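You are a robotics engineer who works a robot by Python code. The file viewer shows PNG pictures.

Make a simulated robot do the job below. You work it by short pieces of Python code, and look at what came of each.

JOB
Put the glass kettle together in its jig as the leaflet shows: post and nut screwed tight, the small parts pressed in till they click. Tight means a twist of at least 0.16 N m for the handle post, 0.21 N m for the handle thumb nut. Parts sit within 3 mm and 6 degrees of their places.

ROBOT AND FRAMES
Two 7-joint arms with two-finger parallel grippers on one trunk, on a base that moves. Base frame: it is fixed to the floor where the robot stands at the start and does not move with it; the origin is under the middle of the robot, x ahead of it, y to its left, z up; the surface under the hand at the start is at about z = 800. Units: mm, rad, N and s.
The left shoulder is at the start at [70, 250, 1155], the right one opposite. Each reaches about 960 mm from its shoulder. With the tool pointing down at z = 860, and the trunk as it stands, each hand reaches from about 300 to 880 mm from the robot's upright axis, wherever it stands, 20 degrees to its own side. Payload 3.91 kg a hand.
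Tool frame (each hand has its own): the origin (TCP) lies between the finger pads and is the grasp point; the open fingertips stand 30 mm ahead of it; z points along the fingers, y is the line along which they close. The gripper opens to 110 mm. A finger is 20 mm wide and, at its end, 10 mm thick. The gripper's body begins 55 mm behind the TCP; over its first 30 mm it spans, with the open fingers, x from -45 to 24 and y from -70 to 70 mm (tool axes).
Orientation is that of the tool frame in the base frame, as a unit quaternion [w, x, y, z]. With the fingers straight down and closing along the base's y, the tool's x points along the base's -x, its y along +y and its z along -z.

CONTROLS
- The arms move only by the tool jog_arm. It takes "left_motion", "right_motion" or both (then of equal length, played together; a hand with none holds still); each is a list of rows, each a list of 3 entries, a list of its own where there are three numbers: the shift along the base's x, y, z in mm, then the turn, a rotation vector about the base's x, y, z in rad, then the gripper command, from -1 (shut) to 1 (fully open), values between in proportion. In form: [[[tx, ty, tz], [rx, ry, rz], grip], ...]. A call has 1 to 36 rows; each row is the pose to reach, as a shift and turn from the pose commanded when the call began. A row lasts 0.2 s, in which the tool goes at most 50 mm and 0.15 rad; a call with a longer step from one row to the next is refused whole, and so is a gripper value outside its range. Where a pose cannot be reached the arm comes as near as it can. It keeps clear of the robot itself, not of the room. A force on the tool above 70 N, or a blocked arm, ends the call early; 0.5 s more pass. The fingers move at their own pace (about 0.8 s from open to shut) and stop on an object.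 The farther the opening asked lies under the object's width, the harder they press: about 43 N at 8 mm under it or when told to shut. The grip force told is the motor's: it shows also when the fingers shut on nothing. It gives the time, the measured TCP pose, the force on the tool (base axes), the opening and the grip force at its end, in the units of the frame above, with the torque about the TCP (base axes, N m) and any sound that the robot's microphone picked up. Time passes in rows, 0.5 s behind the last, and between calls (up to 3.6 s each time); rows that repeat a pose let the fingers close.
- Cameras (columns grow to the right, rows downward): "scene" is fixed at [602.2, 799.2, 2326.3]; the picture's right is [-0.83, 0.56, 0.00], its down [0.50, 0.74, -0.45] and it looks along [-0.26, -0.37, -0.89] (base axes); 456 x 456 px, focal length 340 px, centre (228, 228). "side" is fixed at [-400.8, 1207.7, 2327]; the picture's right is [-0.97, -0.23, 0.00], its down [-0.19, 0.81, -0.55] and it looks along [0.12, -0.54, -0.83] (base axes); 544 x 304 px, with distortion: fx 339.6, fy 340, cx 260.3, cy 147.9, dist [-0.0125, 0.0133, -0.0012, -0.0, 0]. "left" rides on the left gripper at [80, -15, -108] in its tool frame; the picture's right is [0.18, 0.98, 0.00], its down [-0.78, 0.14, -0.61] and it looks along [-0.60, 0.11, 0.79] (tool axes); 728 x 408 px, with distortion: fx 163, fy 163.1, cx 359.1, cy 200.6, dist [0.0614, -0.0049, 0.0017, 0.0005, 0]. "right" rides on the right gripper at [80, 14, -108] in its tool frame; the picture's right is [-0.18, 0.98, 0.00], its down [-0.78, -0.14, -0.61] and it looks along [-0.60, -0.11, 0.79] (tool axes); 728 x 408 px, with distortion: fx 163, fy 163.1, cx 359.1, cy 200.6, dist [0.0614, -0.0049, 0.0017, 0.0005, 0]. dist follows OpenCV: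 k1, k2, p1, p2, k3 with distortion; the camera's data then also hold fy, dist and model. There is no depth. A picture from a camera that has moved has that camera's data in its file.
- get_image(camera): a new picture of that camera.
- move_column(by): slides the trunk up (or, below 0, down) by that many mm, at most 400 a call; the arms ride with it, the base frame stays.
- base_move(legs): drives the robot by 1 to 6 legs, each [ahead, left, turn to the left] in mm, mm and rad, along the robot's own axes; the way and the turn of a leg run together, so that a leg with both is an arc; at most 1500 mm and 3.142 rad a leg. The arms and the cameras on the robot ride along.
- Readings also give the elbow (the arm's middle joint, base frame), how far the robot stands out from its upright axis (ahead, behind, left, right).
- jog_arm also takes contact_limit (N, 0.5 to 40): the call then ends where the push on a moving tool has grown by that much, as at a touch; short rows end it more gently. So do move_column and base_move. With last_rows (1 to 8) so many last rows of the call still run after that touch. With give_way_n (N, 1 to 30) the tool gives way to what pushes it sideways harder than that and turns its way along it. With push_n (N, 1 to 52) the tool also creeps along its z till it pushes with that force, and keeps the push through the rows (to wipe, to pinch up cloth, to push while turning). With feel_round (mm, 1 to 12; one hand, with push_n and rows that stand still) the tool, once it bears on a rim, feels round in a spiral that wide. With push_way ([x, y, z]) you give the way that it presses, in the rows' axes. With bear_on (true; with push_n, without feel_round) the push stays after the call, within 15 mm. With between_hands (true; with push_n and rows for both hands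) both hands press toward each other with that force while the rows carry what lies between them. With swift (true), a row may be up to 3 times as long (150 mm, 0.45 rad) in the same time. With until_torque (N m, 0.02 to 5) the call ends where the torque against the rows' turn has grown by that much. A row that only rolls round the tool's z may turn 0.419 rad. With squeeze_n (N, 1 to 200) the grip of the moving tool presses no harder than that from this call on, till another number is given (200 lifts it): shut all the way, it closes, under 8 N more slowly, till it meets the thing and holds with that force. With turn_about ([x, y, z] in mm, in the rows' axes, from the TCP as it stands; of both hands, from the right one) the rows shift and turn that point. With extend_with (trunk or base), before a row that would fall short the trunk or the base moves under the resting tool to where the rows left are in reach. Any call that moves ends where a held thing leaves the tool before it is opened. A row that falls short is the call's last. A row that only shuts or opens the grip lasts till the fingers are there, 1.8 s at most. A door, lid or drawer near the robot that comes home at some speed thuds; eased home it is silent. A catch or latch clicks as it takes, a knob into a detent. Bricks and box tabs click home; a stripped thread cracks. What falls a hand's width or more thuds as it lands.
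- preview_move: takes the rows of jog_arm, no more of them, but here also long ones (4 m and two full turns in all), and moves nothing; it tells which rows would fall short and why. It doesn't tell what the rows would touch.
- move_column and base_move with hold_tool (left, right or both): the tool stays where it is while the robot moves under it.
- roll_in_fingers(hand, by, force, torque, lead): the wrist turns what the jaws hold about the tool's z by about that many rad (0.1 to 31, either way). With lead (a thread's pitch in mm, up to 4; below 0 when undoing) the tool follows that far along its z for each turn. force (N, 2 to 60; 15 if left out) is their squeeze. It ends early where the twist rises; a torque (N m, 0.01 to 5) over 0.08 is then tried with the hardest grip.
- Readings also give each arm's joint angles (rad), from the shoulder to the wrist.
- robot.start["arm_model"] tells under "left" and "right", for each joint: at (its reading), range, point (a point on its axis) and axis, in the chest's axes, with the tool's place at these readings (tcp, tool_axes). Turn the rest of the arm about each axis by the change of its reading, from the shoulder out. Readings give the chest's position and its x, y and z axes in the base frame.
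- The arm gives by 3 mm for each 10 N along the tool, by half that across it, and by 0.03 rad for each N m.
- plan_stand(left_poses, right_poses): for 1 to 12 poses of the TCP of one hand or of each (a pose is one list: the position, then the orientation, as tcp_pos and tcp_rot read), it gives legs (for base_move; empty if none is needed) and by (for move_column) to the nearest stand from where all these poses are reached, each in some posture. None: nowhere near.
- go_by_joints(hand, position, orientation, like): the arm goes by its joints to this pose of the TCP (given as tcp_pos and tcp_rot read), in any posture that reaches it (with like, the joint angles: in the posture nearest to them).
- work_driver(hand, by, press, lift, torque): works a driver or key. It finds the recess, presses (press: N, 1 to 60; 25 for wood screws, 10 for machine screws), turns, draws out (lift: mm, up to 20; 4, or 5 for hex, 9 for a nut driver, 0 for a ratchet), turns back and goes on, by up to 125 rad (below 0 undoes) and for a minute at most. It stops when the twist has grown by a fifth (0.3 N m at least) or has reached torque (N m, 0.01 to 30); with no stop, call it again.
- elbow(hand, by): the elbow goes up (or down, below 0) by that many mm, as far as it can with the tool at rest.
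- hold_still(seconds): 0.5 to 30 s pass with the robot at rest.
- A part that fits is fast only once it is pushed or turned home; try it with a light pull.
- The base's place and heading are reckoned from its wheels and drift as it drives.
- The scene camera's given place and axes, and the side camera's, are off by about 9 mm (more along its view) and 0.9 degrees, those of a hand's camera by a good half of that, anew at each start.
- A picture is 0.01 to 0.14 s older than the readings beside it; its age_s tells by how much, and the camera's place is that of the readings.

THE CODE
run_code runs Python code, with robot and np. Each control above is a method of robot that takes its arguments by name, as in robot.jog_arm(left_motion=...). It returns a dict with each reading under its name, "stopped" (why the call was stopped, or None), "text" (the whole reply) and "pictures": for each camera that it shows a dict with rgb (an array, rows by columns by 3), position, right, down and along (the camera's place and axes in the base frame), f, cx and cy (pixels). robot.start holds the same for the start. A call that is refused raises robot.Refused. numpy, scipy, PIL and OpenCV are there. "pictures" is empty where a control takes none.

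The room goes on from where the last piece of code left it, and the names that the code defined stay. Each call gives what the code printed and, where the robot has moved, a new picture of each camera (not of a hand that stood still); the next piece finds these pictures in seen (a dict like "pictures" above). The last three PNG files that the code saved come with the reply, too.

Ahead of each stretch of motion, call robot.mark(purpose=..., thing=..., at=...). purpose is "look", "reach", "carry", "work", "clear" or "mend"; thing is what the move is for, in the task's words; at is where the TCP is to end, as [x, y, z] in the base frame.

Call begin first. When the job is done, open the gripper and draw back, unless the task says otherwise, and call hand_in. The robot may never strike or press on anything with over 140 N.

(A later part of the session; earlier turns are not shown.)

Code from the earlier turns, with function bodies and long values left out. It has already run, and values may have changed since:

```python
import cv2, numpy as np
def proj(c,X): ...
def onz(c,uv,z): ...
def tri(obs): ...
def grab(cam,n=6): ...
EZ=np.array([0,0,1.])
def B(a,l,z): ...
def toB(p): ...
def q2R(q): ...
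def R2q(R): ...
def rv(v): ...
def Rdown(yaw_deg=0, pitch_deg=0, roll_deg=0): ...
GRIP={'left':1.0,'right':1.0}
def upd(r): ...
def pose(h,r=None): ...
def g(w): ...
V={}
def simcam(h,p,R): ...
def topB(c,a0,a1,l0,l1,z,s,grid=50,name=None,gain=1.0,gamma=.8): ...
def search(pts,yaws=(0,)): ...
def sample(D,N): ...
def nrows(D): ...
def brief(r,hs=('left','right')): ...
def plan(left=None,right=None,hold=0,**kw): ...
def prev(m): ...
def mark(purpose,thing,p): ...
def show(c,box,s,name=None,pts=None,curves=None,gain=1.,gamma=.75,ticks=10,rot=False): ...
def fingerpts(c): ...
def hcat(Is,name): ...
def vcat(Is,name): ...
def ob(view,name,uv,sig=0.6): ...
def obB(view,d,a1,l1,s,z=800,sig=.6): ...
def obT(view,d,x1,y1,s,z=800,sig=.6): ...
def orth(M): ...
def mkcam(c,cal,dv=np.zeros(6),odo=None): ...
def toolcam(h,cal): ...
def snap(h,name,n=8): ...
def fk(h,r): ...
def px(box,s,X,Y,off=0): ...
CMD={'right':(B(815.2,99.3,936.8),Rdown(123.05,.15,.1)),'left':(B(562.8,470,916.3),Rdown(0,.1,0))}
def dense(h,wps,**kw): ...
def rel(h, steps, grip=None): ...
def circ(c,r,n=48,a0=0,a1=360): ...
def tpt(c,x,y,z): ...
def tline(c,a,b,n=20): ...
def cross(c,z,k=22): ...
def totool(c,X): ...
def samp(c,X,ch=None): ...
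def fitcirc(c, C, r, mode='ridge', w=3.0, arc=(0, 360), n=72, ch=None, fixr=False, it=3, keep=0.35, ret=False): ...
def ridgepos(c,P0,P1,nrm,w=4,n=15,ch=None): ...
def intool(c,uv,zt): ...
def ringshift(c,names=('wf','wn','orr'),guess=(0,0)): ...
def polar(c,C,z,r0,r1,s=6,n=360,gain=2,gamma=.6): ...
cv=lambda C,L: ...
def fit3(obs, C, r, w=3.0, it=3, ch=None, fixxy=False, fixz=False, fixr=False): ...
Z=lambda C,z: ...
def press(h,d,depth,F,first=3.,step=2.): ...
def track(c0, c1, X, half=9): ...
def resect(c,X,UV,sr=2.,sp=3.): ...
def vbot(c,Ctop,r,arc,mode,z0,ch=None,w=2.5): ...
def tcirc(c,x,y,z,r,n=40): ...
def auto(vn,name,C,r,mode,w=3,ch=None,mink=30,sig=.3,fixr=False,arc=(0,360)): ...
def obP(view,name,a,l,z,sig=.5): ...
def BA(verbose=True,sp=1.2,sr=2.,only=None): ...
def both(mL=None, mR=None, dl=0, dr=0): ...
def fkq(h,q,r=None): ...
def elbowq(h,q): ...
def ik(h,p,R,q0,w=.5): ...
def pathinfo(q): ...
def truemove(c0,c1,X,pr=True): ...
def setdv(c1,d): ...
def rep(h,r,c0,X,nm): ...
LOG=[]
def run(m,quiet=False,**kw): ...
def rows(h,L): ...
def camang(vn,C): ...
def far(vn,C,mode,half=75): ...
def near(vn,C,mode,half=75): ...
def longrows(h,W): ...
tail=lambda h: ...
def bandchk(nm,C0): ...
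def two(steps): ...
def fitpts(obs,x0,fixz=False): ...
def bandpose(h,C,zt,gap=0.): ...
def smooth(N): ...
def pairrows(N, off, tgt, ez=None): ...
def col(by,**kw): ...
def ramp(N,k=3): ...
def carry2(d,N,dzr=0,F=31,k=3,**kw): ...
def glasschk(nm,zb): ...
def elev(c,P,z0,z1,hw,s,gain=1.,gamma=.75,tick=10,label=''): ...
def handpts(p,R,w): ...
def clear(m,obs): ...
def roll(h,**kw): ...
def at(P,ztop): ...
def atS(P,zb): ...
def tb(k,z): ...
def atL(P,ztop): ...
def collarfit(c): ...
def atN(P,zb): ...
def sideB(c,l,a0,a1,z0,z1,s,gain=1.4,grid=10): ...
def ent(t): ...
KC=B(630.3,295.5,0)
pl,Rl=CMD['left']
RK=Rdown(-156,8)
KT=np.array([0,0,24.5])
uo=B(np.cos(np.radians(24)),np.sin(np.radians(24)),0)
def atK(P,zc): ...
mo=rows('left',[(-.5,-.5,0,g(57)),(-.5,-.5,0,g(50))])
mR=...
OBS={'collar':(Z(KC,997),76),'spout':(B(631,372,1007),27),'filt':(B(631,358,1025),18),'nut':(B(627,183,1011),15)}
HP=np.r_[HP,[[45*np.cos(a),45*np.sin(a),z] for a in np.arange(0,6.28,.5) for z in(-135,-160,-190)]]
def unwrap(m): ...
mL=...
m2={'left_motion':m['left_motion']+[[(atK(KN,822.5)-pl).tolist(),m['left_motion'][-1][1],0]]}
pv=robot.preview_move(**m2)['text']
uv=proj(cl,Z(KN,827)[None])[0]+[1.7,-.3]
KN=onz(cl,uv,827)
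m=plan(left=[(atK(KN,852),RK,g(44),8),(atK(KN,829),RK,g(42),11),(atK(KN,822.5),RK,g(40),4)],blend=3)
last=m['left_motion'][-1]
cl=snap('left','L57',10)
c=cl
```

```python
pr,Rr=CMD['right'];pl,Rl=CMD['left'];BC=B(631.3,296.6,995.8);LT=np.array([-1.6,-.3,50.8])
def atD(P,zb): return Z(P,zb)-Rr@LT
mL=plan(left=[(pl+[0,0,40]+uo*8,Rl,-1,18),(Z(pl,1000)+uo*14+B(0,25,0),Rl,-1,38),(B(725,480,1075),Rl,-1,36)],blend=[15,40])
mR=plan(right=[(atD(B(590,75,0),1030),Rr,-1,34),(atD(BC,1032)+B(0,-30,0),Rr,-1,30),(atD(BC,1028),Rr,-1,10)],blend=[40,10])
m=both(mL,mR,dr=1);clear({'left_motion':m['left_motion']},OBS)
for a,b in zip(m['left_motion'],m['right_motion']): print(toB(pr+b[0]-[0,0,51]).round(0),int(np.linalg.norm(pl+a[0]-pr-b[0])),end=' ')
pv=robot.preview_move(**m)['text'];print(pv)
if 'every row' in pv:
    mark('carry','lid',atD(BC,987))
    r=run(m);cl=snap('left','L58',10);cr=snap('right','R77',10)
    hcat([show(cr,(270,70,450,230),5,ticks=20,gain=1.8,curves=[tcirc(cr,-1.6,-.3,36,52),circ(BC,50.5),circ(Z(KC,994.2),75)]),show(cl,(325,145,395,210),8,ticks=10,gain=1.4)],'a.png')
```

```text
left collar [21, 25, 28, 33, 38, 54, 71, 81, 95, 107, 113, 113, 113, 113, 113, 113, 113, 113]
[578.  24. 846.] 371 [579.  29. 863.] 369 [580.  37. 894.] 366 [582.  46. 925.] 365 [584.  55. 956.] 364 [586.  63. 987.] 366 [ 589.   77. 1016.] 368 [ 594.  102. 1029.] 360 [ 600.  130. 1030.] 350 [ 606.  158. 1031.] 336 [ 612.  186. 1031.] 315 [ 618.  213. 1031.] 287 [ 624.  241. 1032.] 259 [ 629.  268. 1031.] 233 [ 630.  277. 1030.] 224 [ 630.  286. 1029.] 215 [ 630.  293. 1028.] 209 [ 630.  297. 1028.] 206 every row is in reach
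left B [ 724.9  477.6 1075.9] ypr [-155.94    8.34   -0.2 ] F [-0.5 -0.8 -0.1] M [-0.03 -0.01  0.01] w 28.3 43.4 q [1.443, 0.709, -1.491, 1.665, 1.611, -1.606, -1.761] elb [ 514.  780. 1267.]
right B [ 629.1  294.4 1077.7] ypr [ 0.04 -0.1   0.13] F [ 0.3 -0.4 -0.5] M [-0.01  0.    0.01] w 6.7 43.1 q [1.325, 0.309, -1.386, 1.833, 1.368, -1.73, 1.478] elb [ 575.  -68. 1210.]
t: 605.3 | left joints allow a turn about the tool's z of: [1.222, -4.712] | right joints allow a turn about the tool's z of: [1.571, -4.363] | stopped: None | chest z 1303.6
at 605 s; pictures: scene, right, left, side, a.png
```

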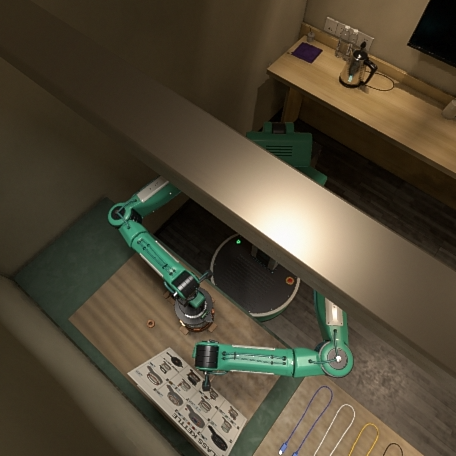

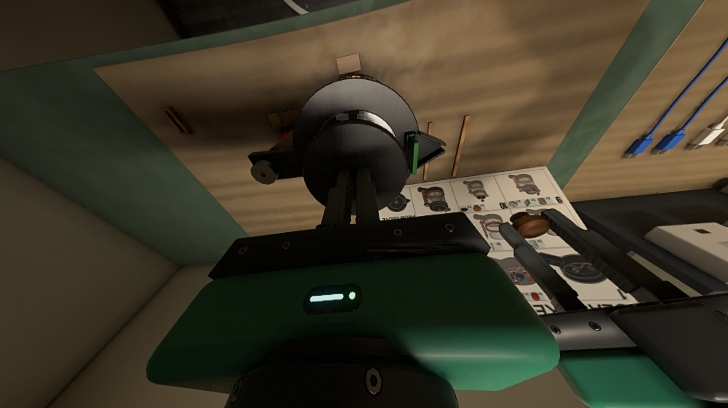

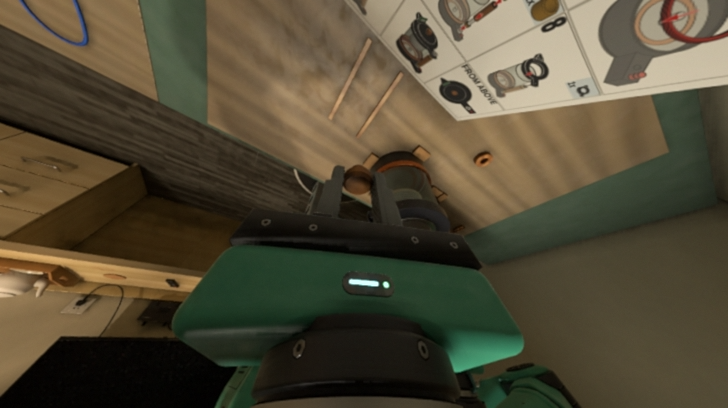

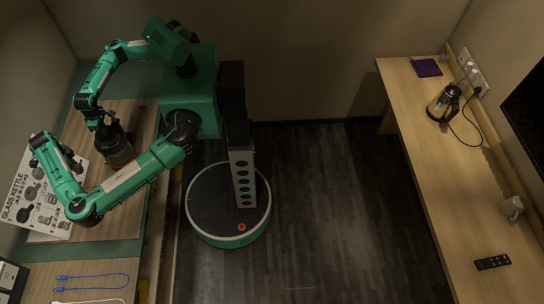

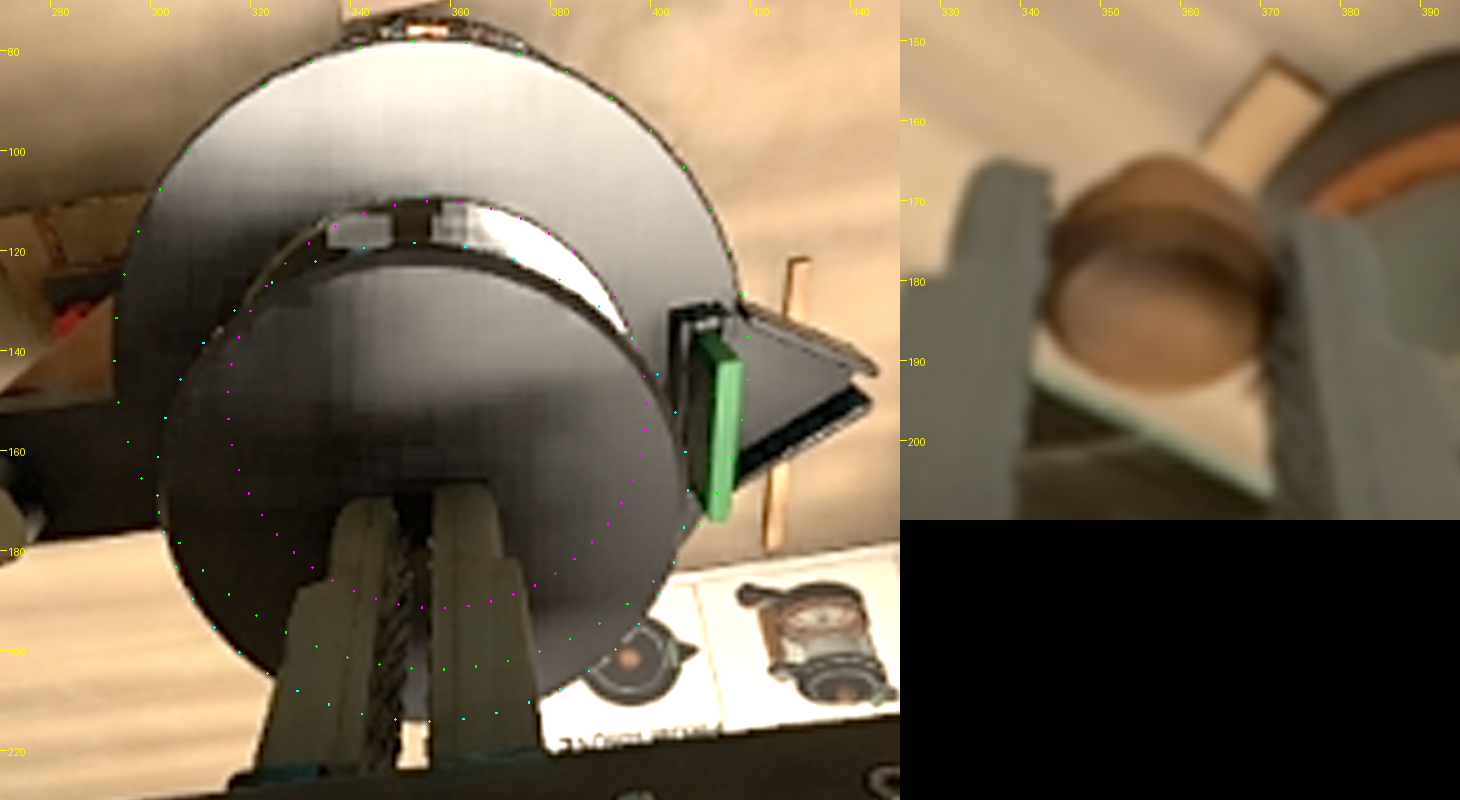

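```python
c=cr
oo=fit3([(c,'dn',(125,245))],Z(KC,994.2),75,w=3,it=3,fixz=True,fixr=True);t=fit3([(c,'dn',(115,170))],BC,50.6,w=3,it=3,fixz=True,fixr=True);print('collar',oo,'basket',t)
ld=fit3([(c,'dn',(110,200))],tpt(c,-1.6,-.3,34),49.8,w=3,it=3,fixz=True);ld2=fit3([(c,'up',(35,80)),(c,'up',(-80,-30))],tpt(c,-1.6,-.3,36),52,w=3,it=3,fixz=True,fixr=True);print('lid',ld,totool(c,B(*ld[0])).round(1),ld2,totool(c,B(*ld2[0])).round(1))
Fp=[B(631.4+a*np.cos(.025)+l*.025,358.3-a*.025+l,z) for z in(1006.2,1024.2) for a in(-17.5,17.5) for l in(-2.2,2.2)]
hcat([show(c,(395,120,435,180),14,ticks=10,gain=1.8,pts=Fp),show(c,(495,195,565,260),10,ticks=10,gain=1.5)],'a.png')
```

```text
collar (array([630.38, 294.89, 994.2 ]), 75.0, [43], 0.1) basket (array([630.84, 294.85, 995.8 ]), 50.6, [49], 0.09)
lid (array([ 631.72,  294.15, 1043.7 ]), 50.17, [47], 0.04) [-2.7 -0.3 34. ] (array([ 631.4 ,  294.06, 1041.7 ]), 52.0, [30, 34], 0.1) [-2.3 -0.4 36. ]
at 605 s; pictures: a.png
```

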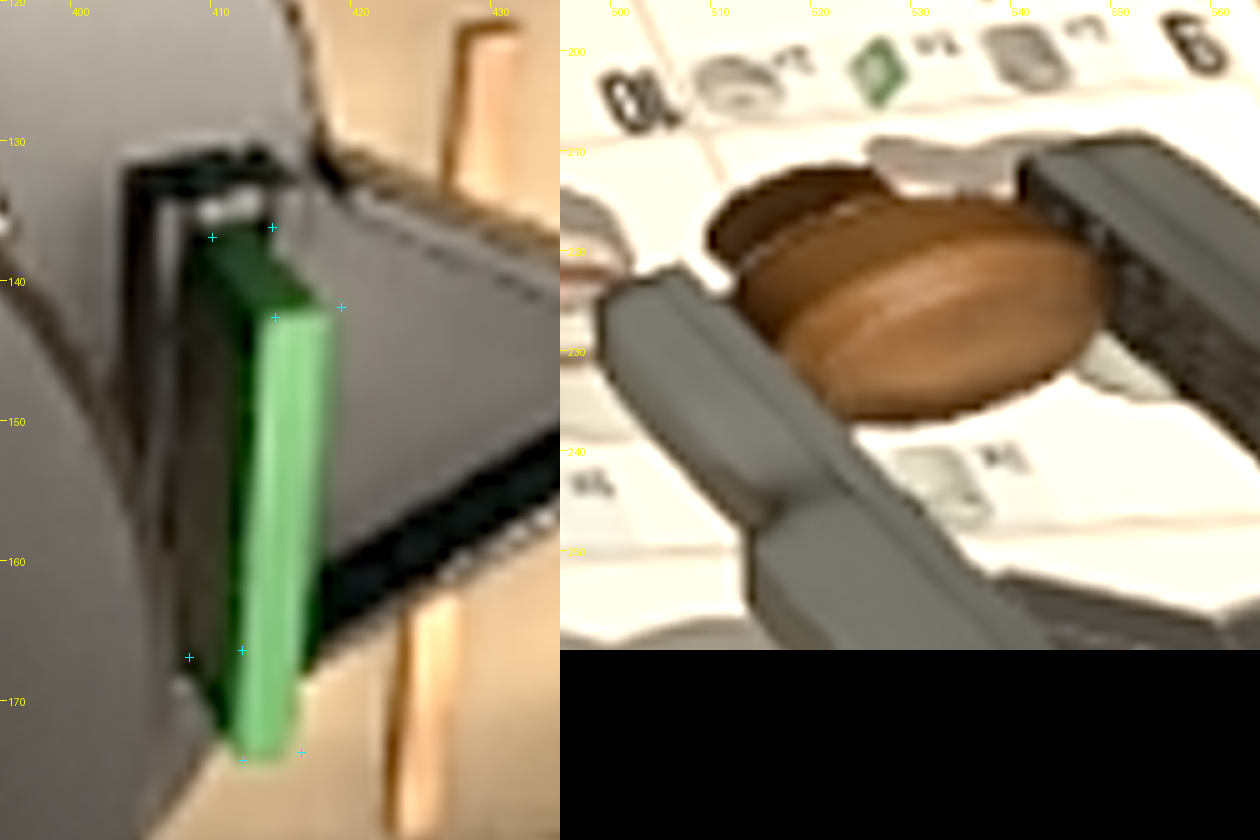

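```python
e=toB(CMD['right'][0]-pose('right')[0]);print(e.round(2))
d=np.array([-.7,1.0])-e[:2]*.7
zs=[4,9,14,19,24,27,29.5,32,34.5,37,39,41,43,45,47]
r=run(rel('right',[(d[0]*min(1,(i+1)/2),d[1]*min(1,(i+1)/2),-z) for i,z in enumerate(zs)]),contact_limit=4)
cr=snap('right','R78',10);c=cr
print('lid top',toB(tpt(c,-2.4,-.3,34)).round(1))
oo=fit3([(c,'dn',(125,245))],Z(KC,994.2),75,w=3,it=3,fixz=True,fixr=True);print(oo)
show(cr,(260,70,470,230),4.5,name='a.png',ticks=20,gain=1.8,curves=[tcirc(cr,-2.3,-.3,36,52),circ(Z(KC,994.2),75)])
```

```text
[0.41 1.53 0.72]
right B [ 628.5  296.4 1039.6] ypr [ 0.04 -0.1   0.13] F [0.9 0.3 0.3] M [ 0.06 -0.01  0.  ] w 6.7 43.1 q [1.271, 0.309, -1.426, 1.817, 1.302, -1.682, 1.464] elb [ 568.  -70. 1193.]
t: 608.4 | right joints allow a turn about the tool's z of: [1.571, -4.363] | stopped in row 13 (right hand): the force on the tool changed by as much as was asked; the commanded pose now lies on the row's line, as far along as the tool got | stopped: stopped in row 13 (right hand): the force on the tool changed by as much as was asked; the commanded pose now lies on the row's line, as far along as the tool got | chest z 1303.5
lid top [ 630.9  296.2 1005.6]
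(array([630.77, 294.69, 994.2 ]), 75.0, [41], 0.09)
at 608 s; pictures: scene, right, side, a.png
```

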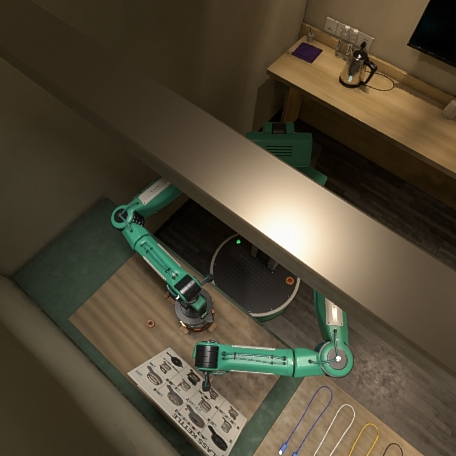

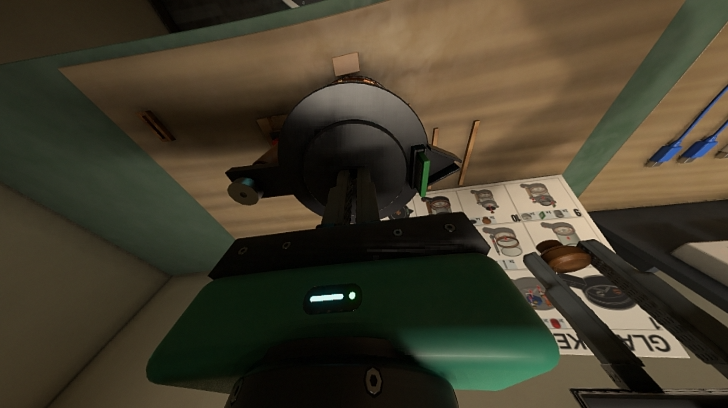

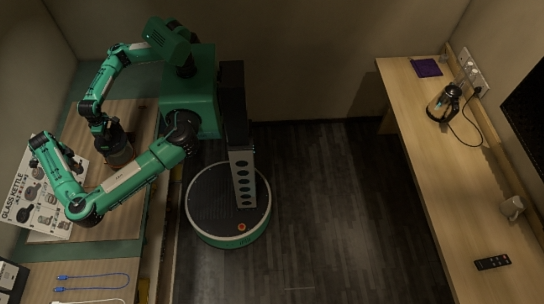

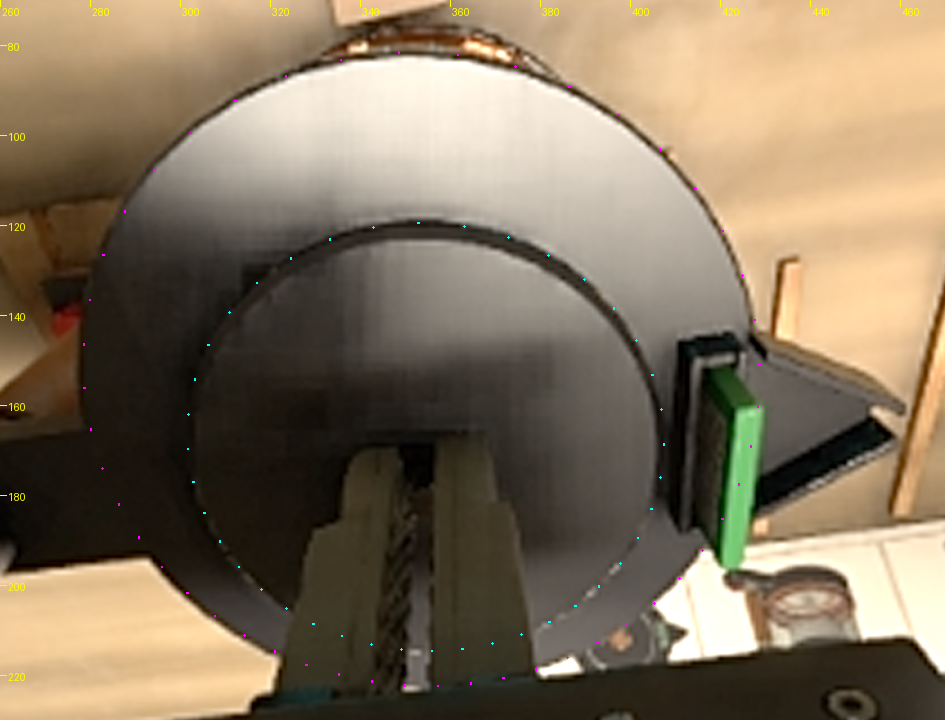

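```python
c=V['L58'];ax=c['Rt'].T@(-EZ);print('axis in tool',ax.round(3))
for x in(-1,0,1):
    hc=np.array([x,.3,19.9]);sb=hc+np.array([.14,0,.99])*20.8
    u1=proj(c,circ(tpt(c,*sb),8.4));u2=proj(c,circ(tpt(c,*hc),14.6));u3=proj(c,circ(tpt(c,*(hc-np.array([.14,0,.99])*3)),12));print(x,'stem near',u1[u1[:,1].argmin()].round(1),'head far',max(u2[:,1].max(),u3[:,1].max()).round(1),'l/r',u2[:,0].min().round(1),u2[:,0].max().round(1))
pr,Rr=CMD['right'];pl,Rl=CMD['left'];PG=B(630.7,296.4,1014.6);KB=np.array([3.0,.3,40.5])
def atKb(P,zb): return Z(P,zb)-Rl@KB
mo=rows('right',[(0,0,0,g(13)),(0,0,0,g(20))]);GRIP['right']=g(20)
mR=plan(right=[(pr+[0,0,30],Rr,g(26),14),(B(590,130,1075),Rdown(10),g(50),42),(B(560,30,1070),Rdown(20),g(70),36)],blend=[12,30])
mR['right_motion']=mo['right_motion']+mR['right_motion']
mL=plan(left=[(atKb(PG,1040)+B(12,25,0),Rl,-1,30),(atKb(PG,1034),Rl,-1,9)],blend=8)
m=both(mL,mR,dl=5);clear(m,OBS)
for a,b in zip(m['left_motion'],m['right_motion']): print(toB(pl+a[0]+Rl@KB).round(0),int(np.linalg.norm(pl+a[0]-pr-b[0])),end=' ')
pv=robot.preview_move(**m)['text'];print(pv)
if 'every row' in pv:
    mark('carry','wooden knob',atKb(PG,1005.6))
    r=run(m);cl=snap('left','L59',10);cr=snap('right','R79',10)
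    hcat([show(cl,(295,95,425,215),7,ticks=10,gain=1.6,curves=[circ(Z(PG,1005.6),50),circ(Z(PG,1005.6),4),circ(PG,3),circ(tpt(cl,*KB),8.4)])],'a.png')
```

```text
axis in tool [0.145 0.003 0.989]
-1 stem near [357.6 164.3] head far 195.0 l/r 342.4 372.7
0 stem near [357.8 163.4] head far 194.2 l/r 342.5 372.9
1 stem near [358.  162.5] head far 193.4 l/r 342.6 373.2
left spout [98, 98, 98, 98, 98, 83, 57, 39, 37, 37, 38, 38, 37, 35, 34, 36]
left filt [108, 108, 108, 108, 108, 102, 75, 49, 25, 22, 20, 20, 19, 23, 28, 31]
right collar [9, 9, 16, 29, 40, 41, 42, 43, 59, 85, 112, 128, 128, 128, 128, 128]
right spout [32, 28, 28, 27, 41, 70, 100, 121, 154, 185, 216, 240, 252, 252, 252, 252]
right filt [21, 18, 21, 22, 36, 65, 95, 113, 149, 180, 211, 235, 247, 247, 247, 247]
right nut [70, 66, 66, 70, 57, 27, 28, 29, 30, 50, 77, 97, 108, 108, 108, 108]
[ 723.  478. 1035.] 209 [ 723.  478. 1035.] 209 [ 723.  478. 1035.] 208 [ 723.  478. 1035.] 207 [ 723.  478. 1035.] 223 [ 716.  464. 1035.] 246 [ 703.  439. 1036.] 256 [ 690.  414. 1037.] 266 [ 677.  389. 1038.] 277 [ 665.  364. 1039.] 282 [ 652.  340. 1039.] 288 [ 642.  319. 1039.] 291 [ 638.  312. 1038.] 294 [ 635.  305. 1036.] 286 [ 632.  299. 1035.] 280 [ 631.  296. 1034.] 277 every row is in reach
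left B [ 633.2  297.8 1072.8] ypr [-156.08    8.08   -0.22] F [0.3 0.  0.5] M [0.01 0.01 0.  ] w 28.3 42.9 q [1.428, 0.4, -1.508, 1.803, 1.58, -1.574, -1.316] elb [ 573.  671. 1252.]
right B [ 560.    29.1 1069. ] ypr [19.8   0.18  0.18] F [ 0.9 -0.6  0.5] M [0. 0. 0.] w 70.0 0.0 q [1.241, 1.059, -1.333, 2.272, 1.412, -1.628, 0.838] elb [ 395. -305. 1238.]
t: 613.3 | left joints allow a turn about the tool's z of: [1.571, -4.363] | right joints allow a turn about the tool's z of: [2.094, -3.84] | stopped: None | chest z 1305.0
at 613 s; pictures: scene, right, left, side, a.png
```

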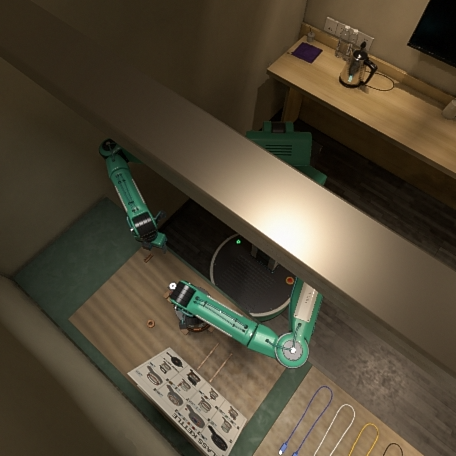

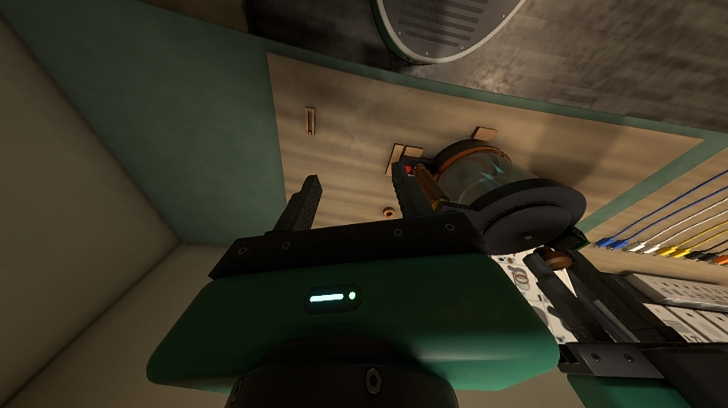

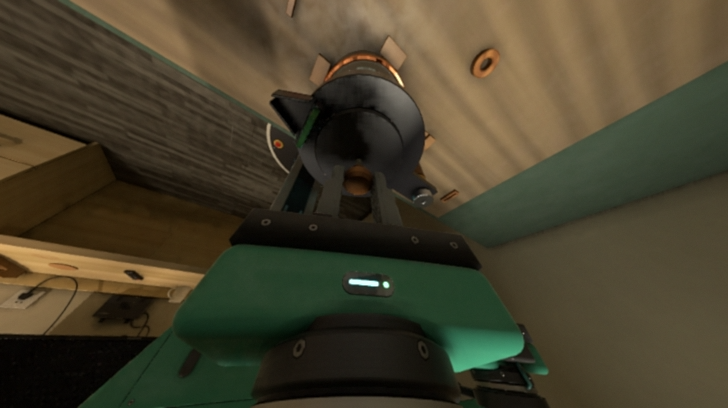

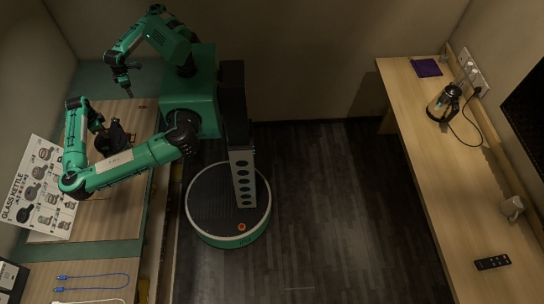

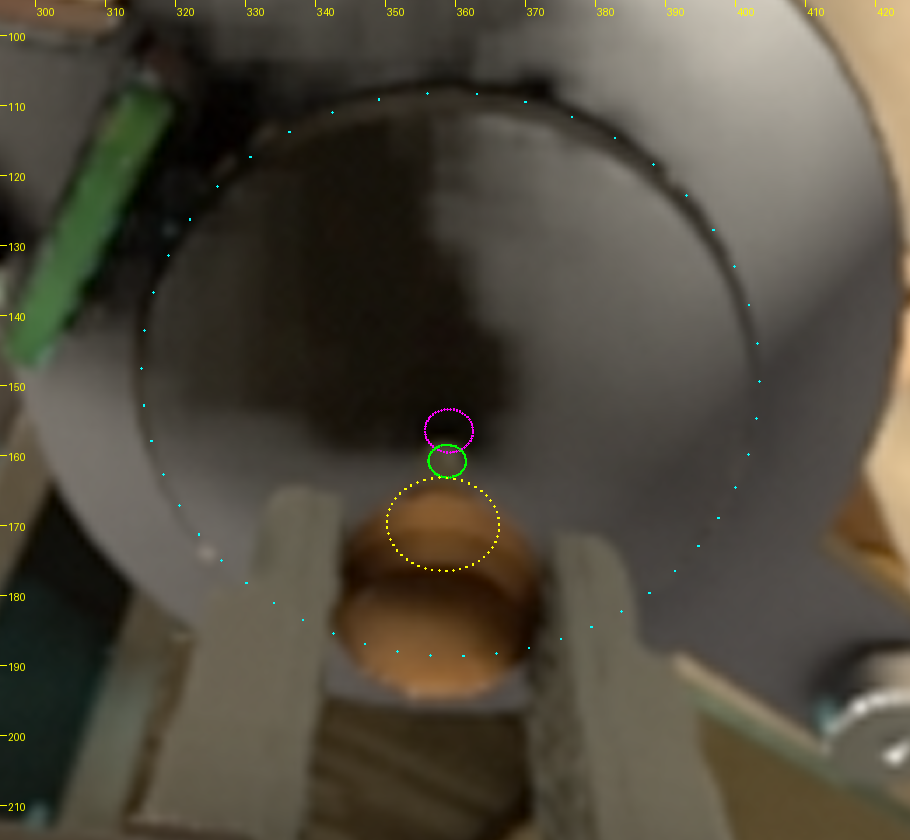

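```python
c=cl
ld=fit3([(c,'dn',(-75,20))],Z(PG,1005.6),50.1,w=3,it=3,fixz=True,fixr=True);print('lid',ld)
oo=fit3([(c,'abs',(-70,40))],Z(KC,994.2),75.2,w=3,it=3,fixz=True,fixr=True);print('collar',oo)
KB=np.array([2.2,0,40.5]);S=tpt(c,*KB);print('stem',toB(S).round(1))
hcat([show(c,(345,148,371,174),20,ticks=5,gain=3.5,pts=[PG]),elev(cr,PG,990,1070,25,8,gain=2.5,tick=5)],'a.png')
```

```text
lid (array([ 628.34,  296.44, 1005.6 ]), 50.1, [35], 0.1)
collar (array([628.16, 294.94, 994.2 ]), 75.2, [51], 0.2)
stem [ 629.9  296.6 1032.4]
at 613 s; pictures: a.png
```

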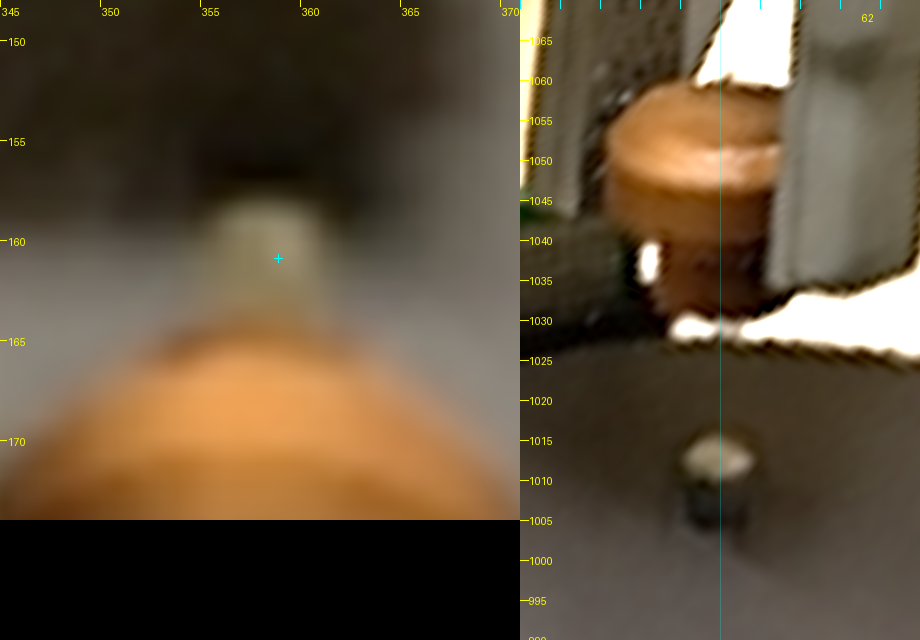

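```python
e=toB(CMD['left'][0]-pose('left')[0]);print(e.round(2))
d=np.array([-1.4,-.1])-e[:2]*.7
zs=[3,7,11,14,16,17.5,19,20.5,22,23.5,25,26.5,28,29.5,31,32.5]
mark('work','wooden knob',atKb(PG,1005.6))
r=run(rel('left',[(d[0]*min(1,(i+1)/2),d[1]*min(1,(i+1)/2),-z) for i,z in enumerate(zs)]),contact_limit=5)
cl=snap('left','L60',10);cr=snap('right','R80',10)
print('stem',toB(tpt(cl,*KB)).round(1))
hcat([elev(cr,PG,990,1050,25,10,gain=2.5,tick=5),show(cl,(295,95,425,215),5,ticks=10,gain=1.6)],'a.png')
```

```text
[-0.04 -0.08  1.12]
left B [ 630.3  296.1 1054. ] ypr [-156.08    8.08   -0.22] F [ 0.5 -0.1 -0.3] M [-0.02  0.02 -0.01] w 28.3 43.0 q [1.398, 0.396, -1.525, 1.801, 1.546, -1.553, -1.316] elb [ 572.  673. 1244.]
t: 616.1 | left joints allow a turn about the tool's z of: [1.571, -4.363] | stopped in row 11 (left hand): the force on the tool changed by as much as was asked; the commanded pose now lies on the row's line, as far along as the tool got | stopped: stopped in row 11 (left hand): the force on the tool changed by as much as was asked; the commanded pose now lies on the row's line, as far along as the tool got | chest z 1304.9
stem [ 627.1  294.9 1013.6]
at 616 s; pictures: scene, left, side, a.png
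```

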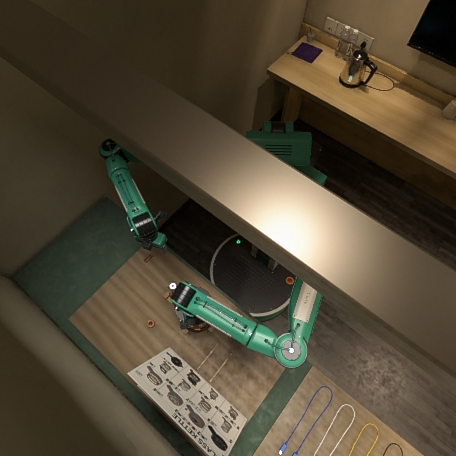

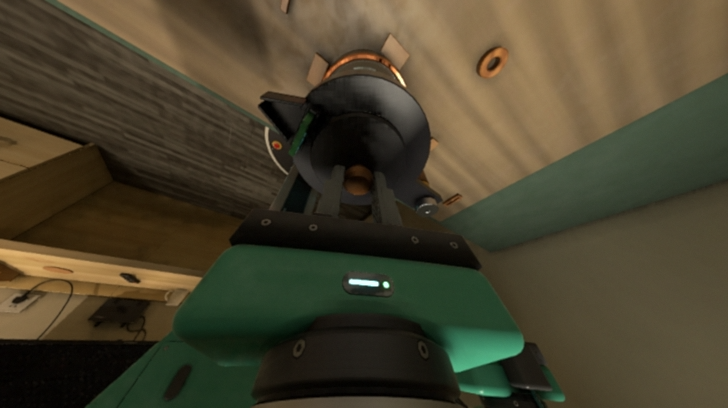

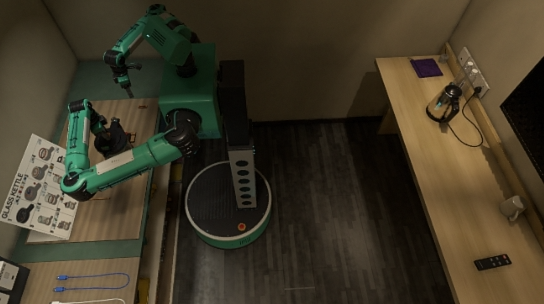

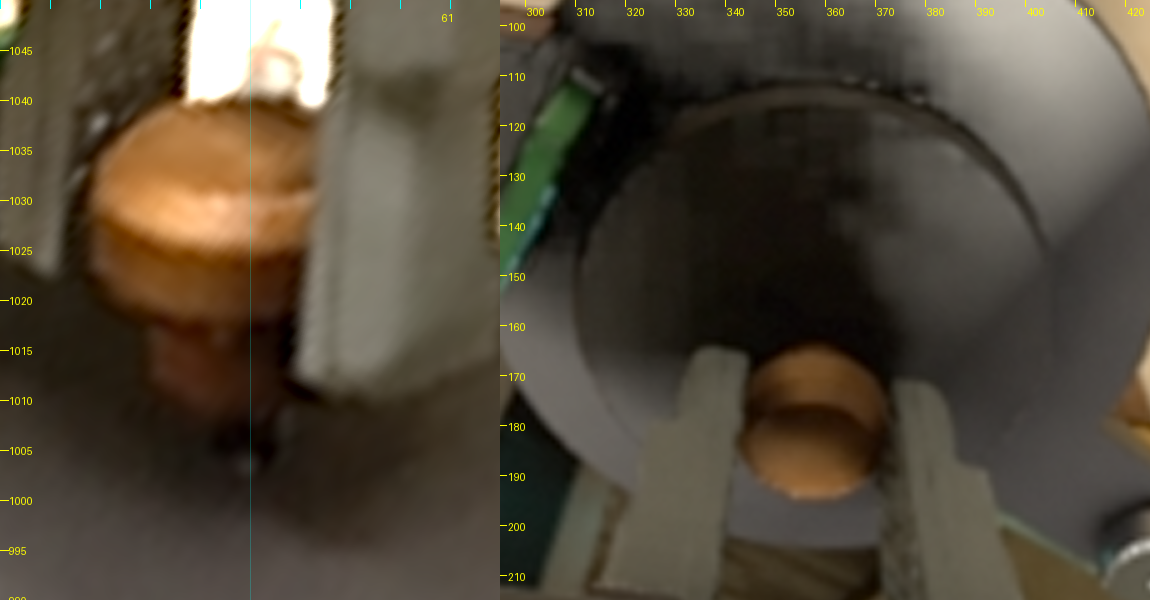

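```python
def knobchk():
    c=cl
    ld=fit3([(c,'dn',(-60,30))],B(628.3,296.4,1005.6),50.1,w=3,it=3,fixz=True,fixr=True)
    l2=fit3([(c,'ridge',(-75,-40)),(c,'ridge',(90,130))],B(628.3,296.4,1003.6),51.5,w=3,it=3,fixz=True,fixr=True,ch=np.array([-1,-1,-1.])/3)
    oo=fit3([(c,'abs',(-70,40)),(c,'abs',(130,170))],B(628.2,295,994.2),75.2,w=3,it=3,fixz=True,fixr=True)
    print('lid',ld,l2,'\ncollar',oo,'\nstem',toB(tpt(c,*KB)).round(2));return ld,l2
ld,l2=knobchk()
show(cl,(295,95,425,215),7,name='a.png',ticks=10,gain=2.2,curves=[circ(B(*ld[0]),50.1),circ(B(*l2[0]),51.5)])
print(toB(CMD['left'][0]-pose('left')[0]),LOG[-1][-250:])
```

```text
lid (array([ 627.35,  295.99, 1005.6 ]), 50.1, [24], 0.01) (array([ 626.18,  294.92, 1003.6 ]), 51.5, [22, 25], 0.18) 
collar (array([627.61, 294.47, 994.2 ]), 75.2, [53, 45], 0.21) 
stem [ 627.06  294.86 1013.59]
[0. 0. 0.] 
chest axes: [[0.965, 0.2623, -0.0037], [-0.2623, 0.965, 0.0009], [0.0038, 0.0001, 1.0]]
stopped in row 11 (left hand): the force on the tool changed by as much as was asked; the commanded pose now lies on the row's line, as far along as the tool got
at 616 s; pictures: a.png
```

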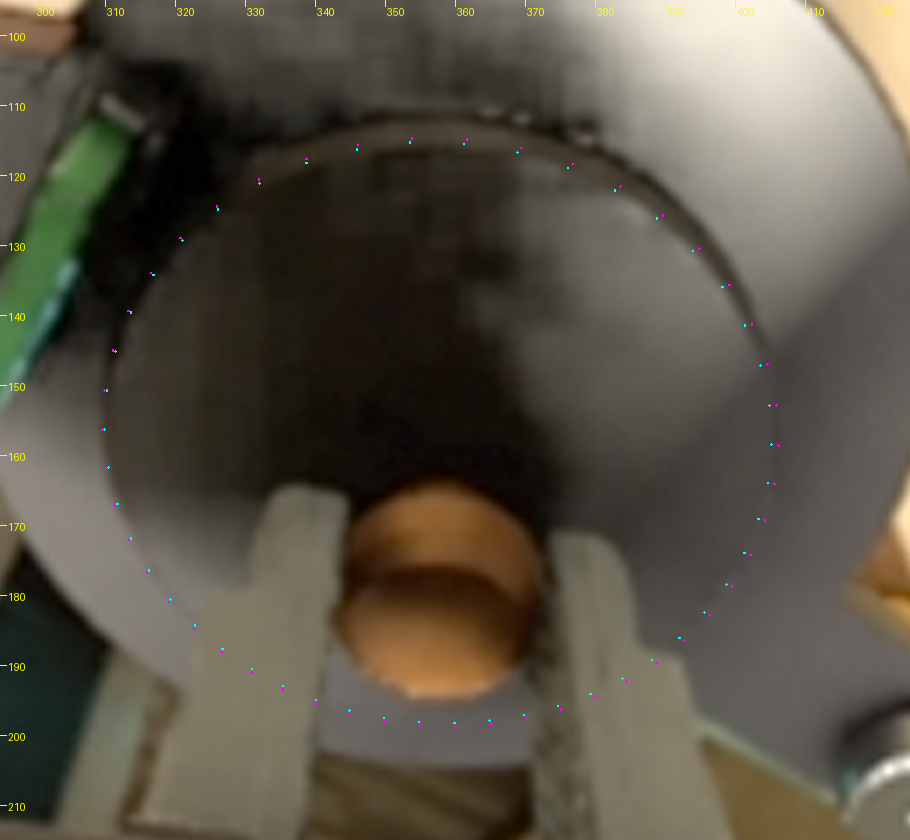

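```python
steps=[(.6,.6,.6),(1.3,1.4,.6),(1.3,1.4,0)]+[(1.3,1.4,-z) for z in np.arange(1.2,13.3,1.2)]
r=run(rel('left',steps),contact_limit=5)
cl=snap('left','L61',10);cr=snap('right','R81',10)
ld,l2=knobchk()
hcat([elev(V['R80'],PG,990,1050,25,10,gain=2.5,tick=5),elev(cr,PG,990,1050,25,10,gain=2.5,tick=5)],'a.png')
```

```text
left B [ 633.   296.7 1052.5] ypr [-156.08    8.08   -0.22] F [-0.2 -0.7  1.1] M [ 0.02 -0.02  0.  ] w 28.3 43.4 q [1.396, 0.398, -1.524, 1.796, 1.546, -1.553, -1.323] elb [ 571.  672. 1241.]
t: 618.0 | left joints allow a turn about the tool's z of: [1.571, -4.363] | stopped in row 7 (left hand): the force on the tool changed by as much as was asked; the commanded pose now lies on the row's line, as far along as the tool got | stopped: stopped in row 7 (left hand): the force on the tool changed by as much as was asked; the commanded pose now lies on the row's line, as far along as the tool got | chest z 1304.9
lid (array([ 628.75,  295.36, 1005.6 ]), 50.1, [24], 0.05) (array([ 626.4 ,  293.63, 1003.6 ]), 51.5, [17, 20], 0.22) 
collar (array([628.58, 293.18, 994.2 ]), 75.2, [54, 45], 0.29) 
stem [ 629.69  295.37 1012.09]
at 618 s; pictures: scene, side, a.png
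```

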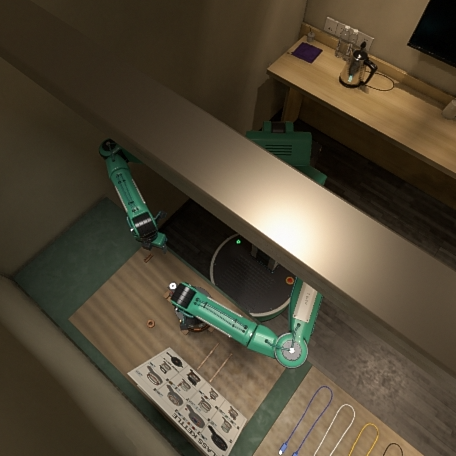

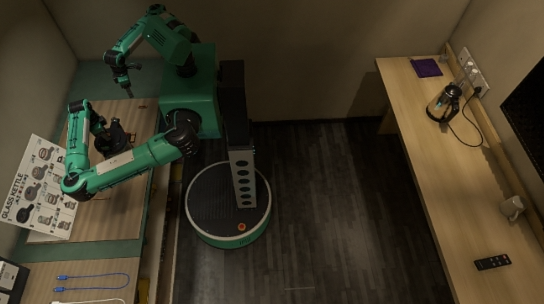

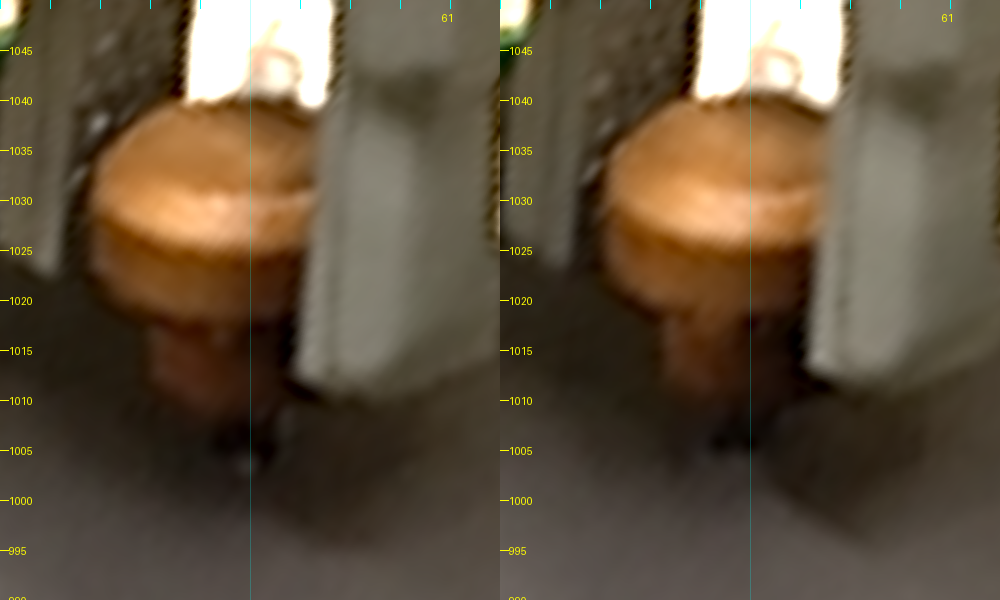

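```python
r=run(rel('left',[(0,0,0)]*3),push_n=22,feel_round=3.5,push_way=[0,0,-1])
print(LOG[-1][-500:])
cl=snap('left','L62',10);cr=snap('right','R82',10)
ld,l2=knobchk()
hcat([elev(V['R81'],PG,990,1050,25,10,gain=2.5,tick=5),elev(cr,PG,990,1050,25,10,gain=2.5,tick=5)],'a.png')
```

```text
left B [ 632.4  299.3 1046. ] ypr [-156.91    8.16   -0.31] F [-2.3 -0.2  8.6] M [-0.03  0.06 -0.01] w 28.3 43.2 q [1.367, 0.4, -1.504, 1.792, 1.522, -1.569, -1.347] elb [ 569.  671. 1230.]
t: 635.3 | left joints allow a turn about the tool's z of: [1.571, -4.363] | the left tool went since the first touch: [-0.5, 1.7, 0.0] | stopped: None | chest z 1305.6
force: 0.2
right_joint angles: [1.241, 1.058, -1.333, 2.271, 1.412, -1.628, 0.838]
right_elbow: [463.0, -188.0, 1240.8]
left joints allow a turn about the tool's z of: [1.571, -4.363]
the left tool went since the first touch: [-0.5, 1.7, 0.0]
trunk travel left (down, up): [-741.0, 199.0]
robot x, y, heading: [42.5, 311.0, 0.267]
stands out: [615.0, 290.0, 451.0, 663.0]
chest position: [49.0, 309.7, 1305.6]
chest axes: [[0.9649, 0.2625, -0.0029], [-0.2625, 0.9649, 0.0011], [0.0031, -0.0003, 1.0]]
lid (array([ 629.88,  301.49, 1005.6 ]), 50.1, [29], 0.27) (array([ 626.82,  296.56, 1003.6 ]), 51.5, [15, 27], 0.42) 
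collar (array([629.83, 294.21, 994.2 ]), 75.2, [54, 41], 0.31) 
stem [ 628.99  298.12 1005.6 ]
at 635 s; pictures: scene, left, side, a.png
```

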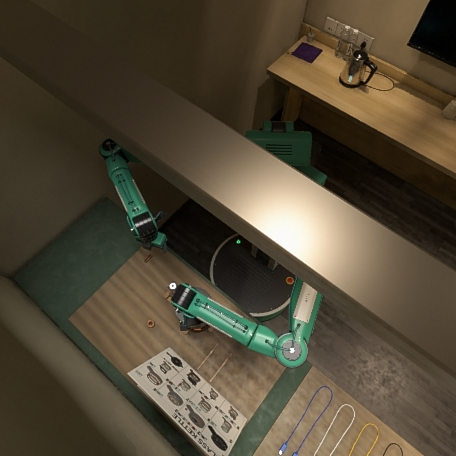

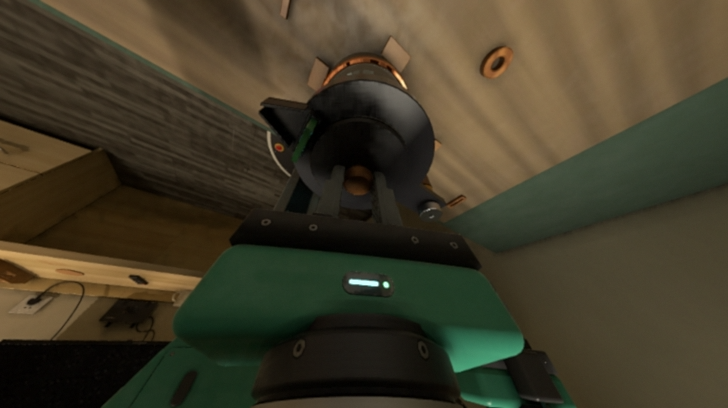

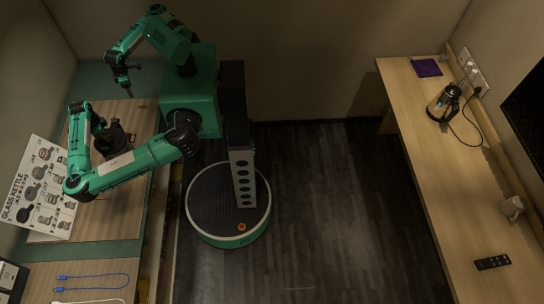

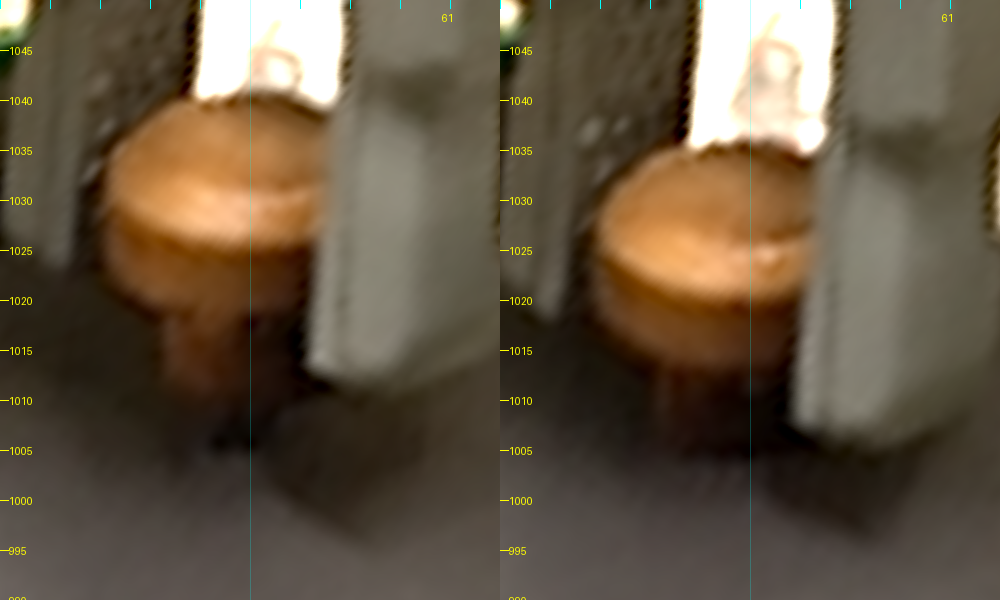

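```python
r=run(rel('left',[(0,0,-z) for z in np.arange(1.5,12.1,1.5)]),contact_limit=18)
print([l for l in LOG[-1].split('\n') if 'heard' in l])
cl=snap('left','L63',10);cr=snap('right','R83',10)
print('stem',toB(tpt(cl,*KB)).round(2))
hcat([elev(V['R82'],PG,990,1050,25,10,gain=3.5,tick=5),elev(cr,PG,990,1050,25,10,gain=3.5,tick=5),show(cl,(270,70,445,225),4,ticks=20,gain=2.2)],'a.png')
```

```text
left B [ 633.9  299.4 1045.9] ypr [-1.5594e+02  8.1300e+00 -1.2000e-01] F [-0.1 -1.3  2.1] M [-0.08 -0.04  0.  ] w 28.3 43.4 q [1.363, 0.401, -1.501, 1.791, 1.518, -1.567, -1.335] elb [ 568.  669. 1229.]
t: 637.4 | left joints allow a turn about the tool's z of: [1.571, -4.363] | heard: snap | stopped in row 8 (left hand): the force on the tool changed by as much as was asked; the commanded pose now lies on the row's line, as far along as the tool got | stopped: stopped in row 8 (left hand): the force on the tool changed by as much as was asked; the commanded pose now lies on the row's line, as far along as the tool got | chest z 1304.0
['heard: snap']
stem [ 630.67  298.03 1005.5 ]
at 637 s; pictures: scene, side, a.png
```

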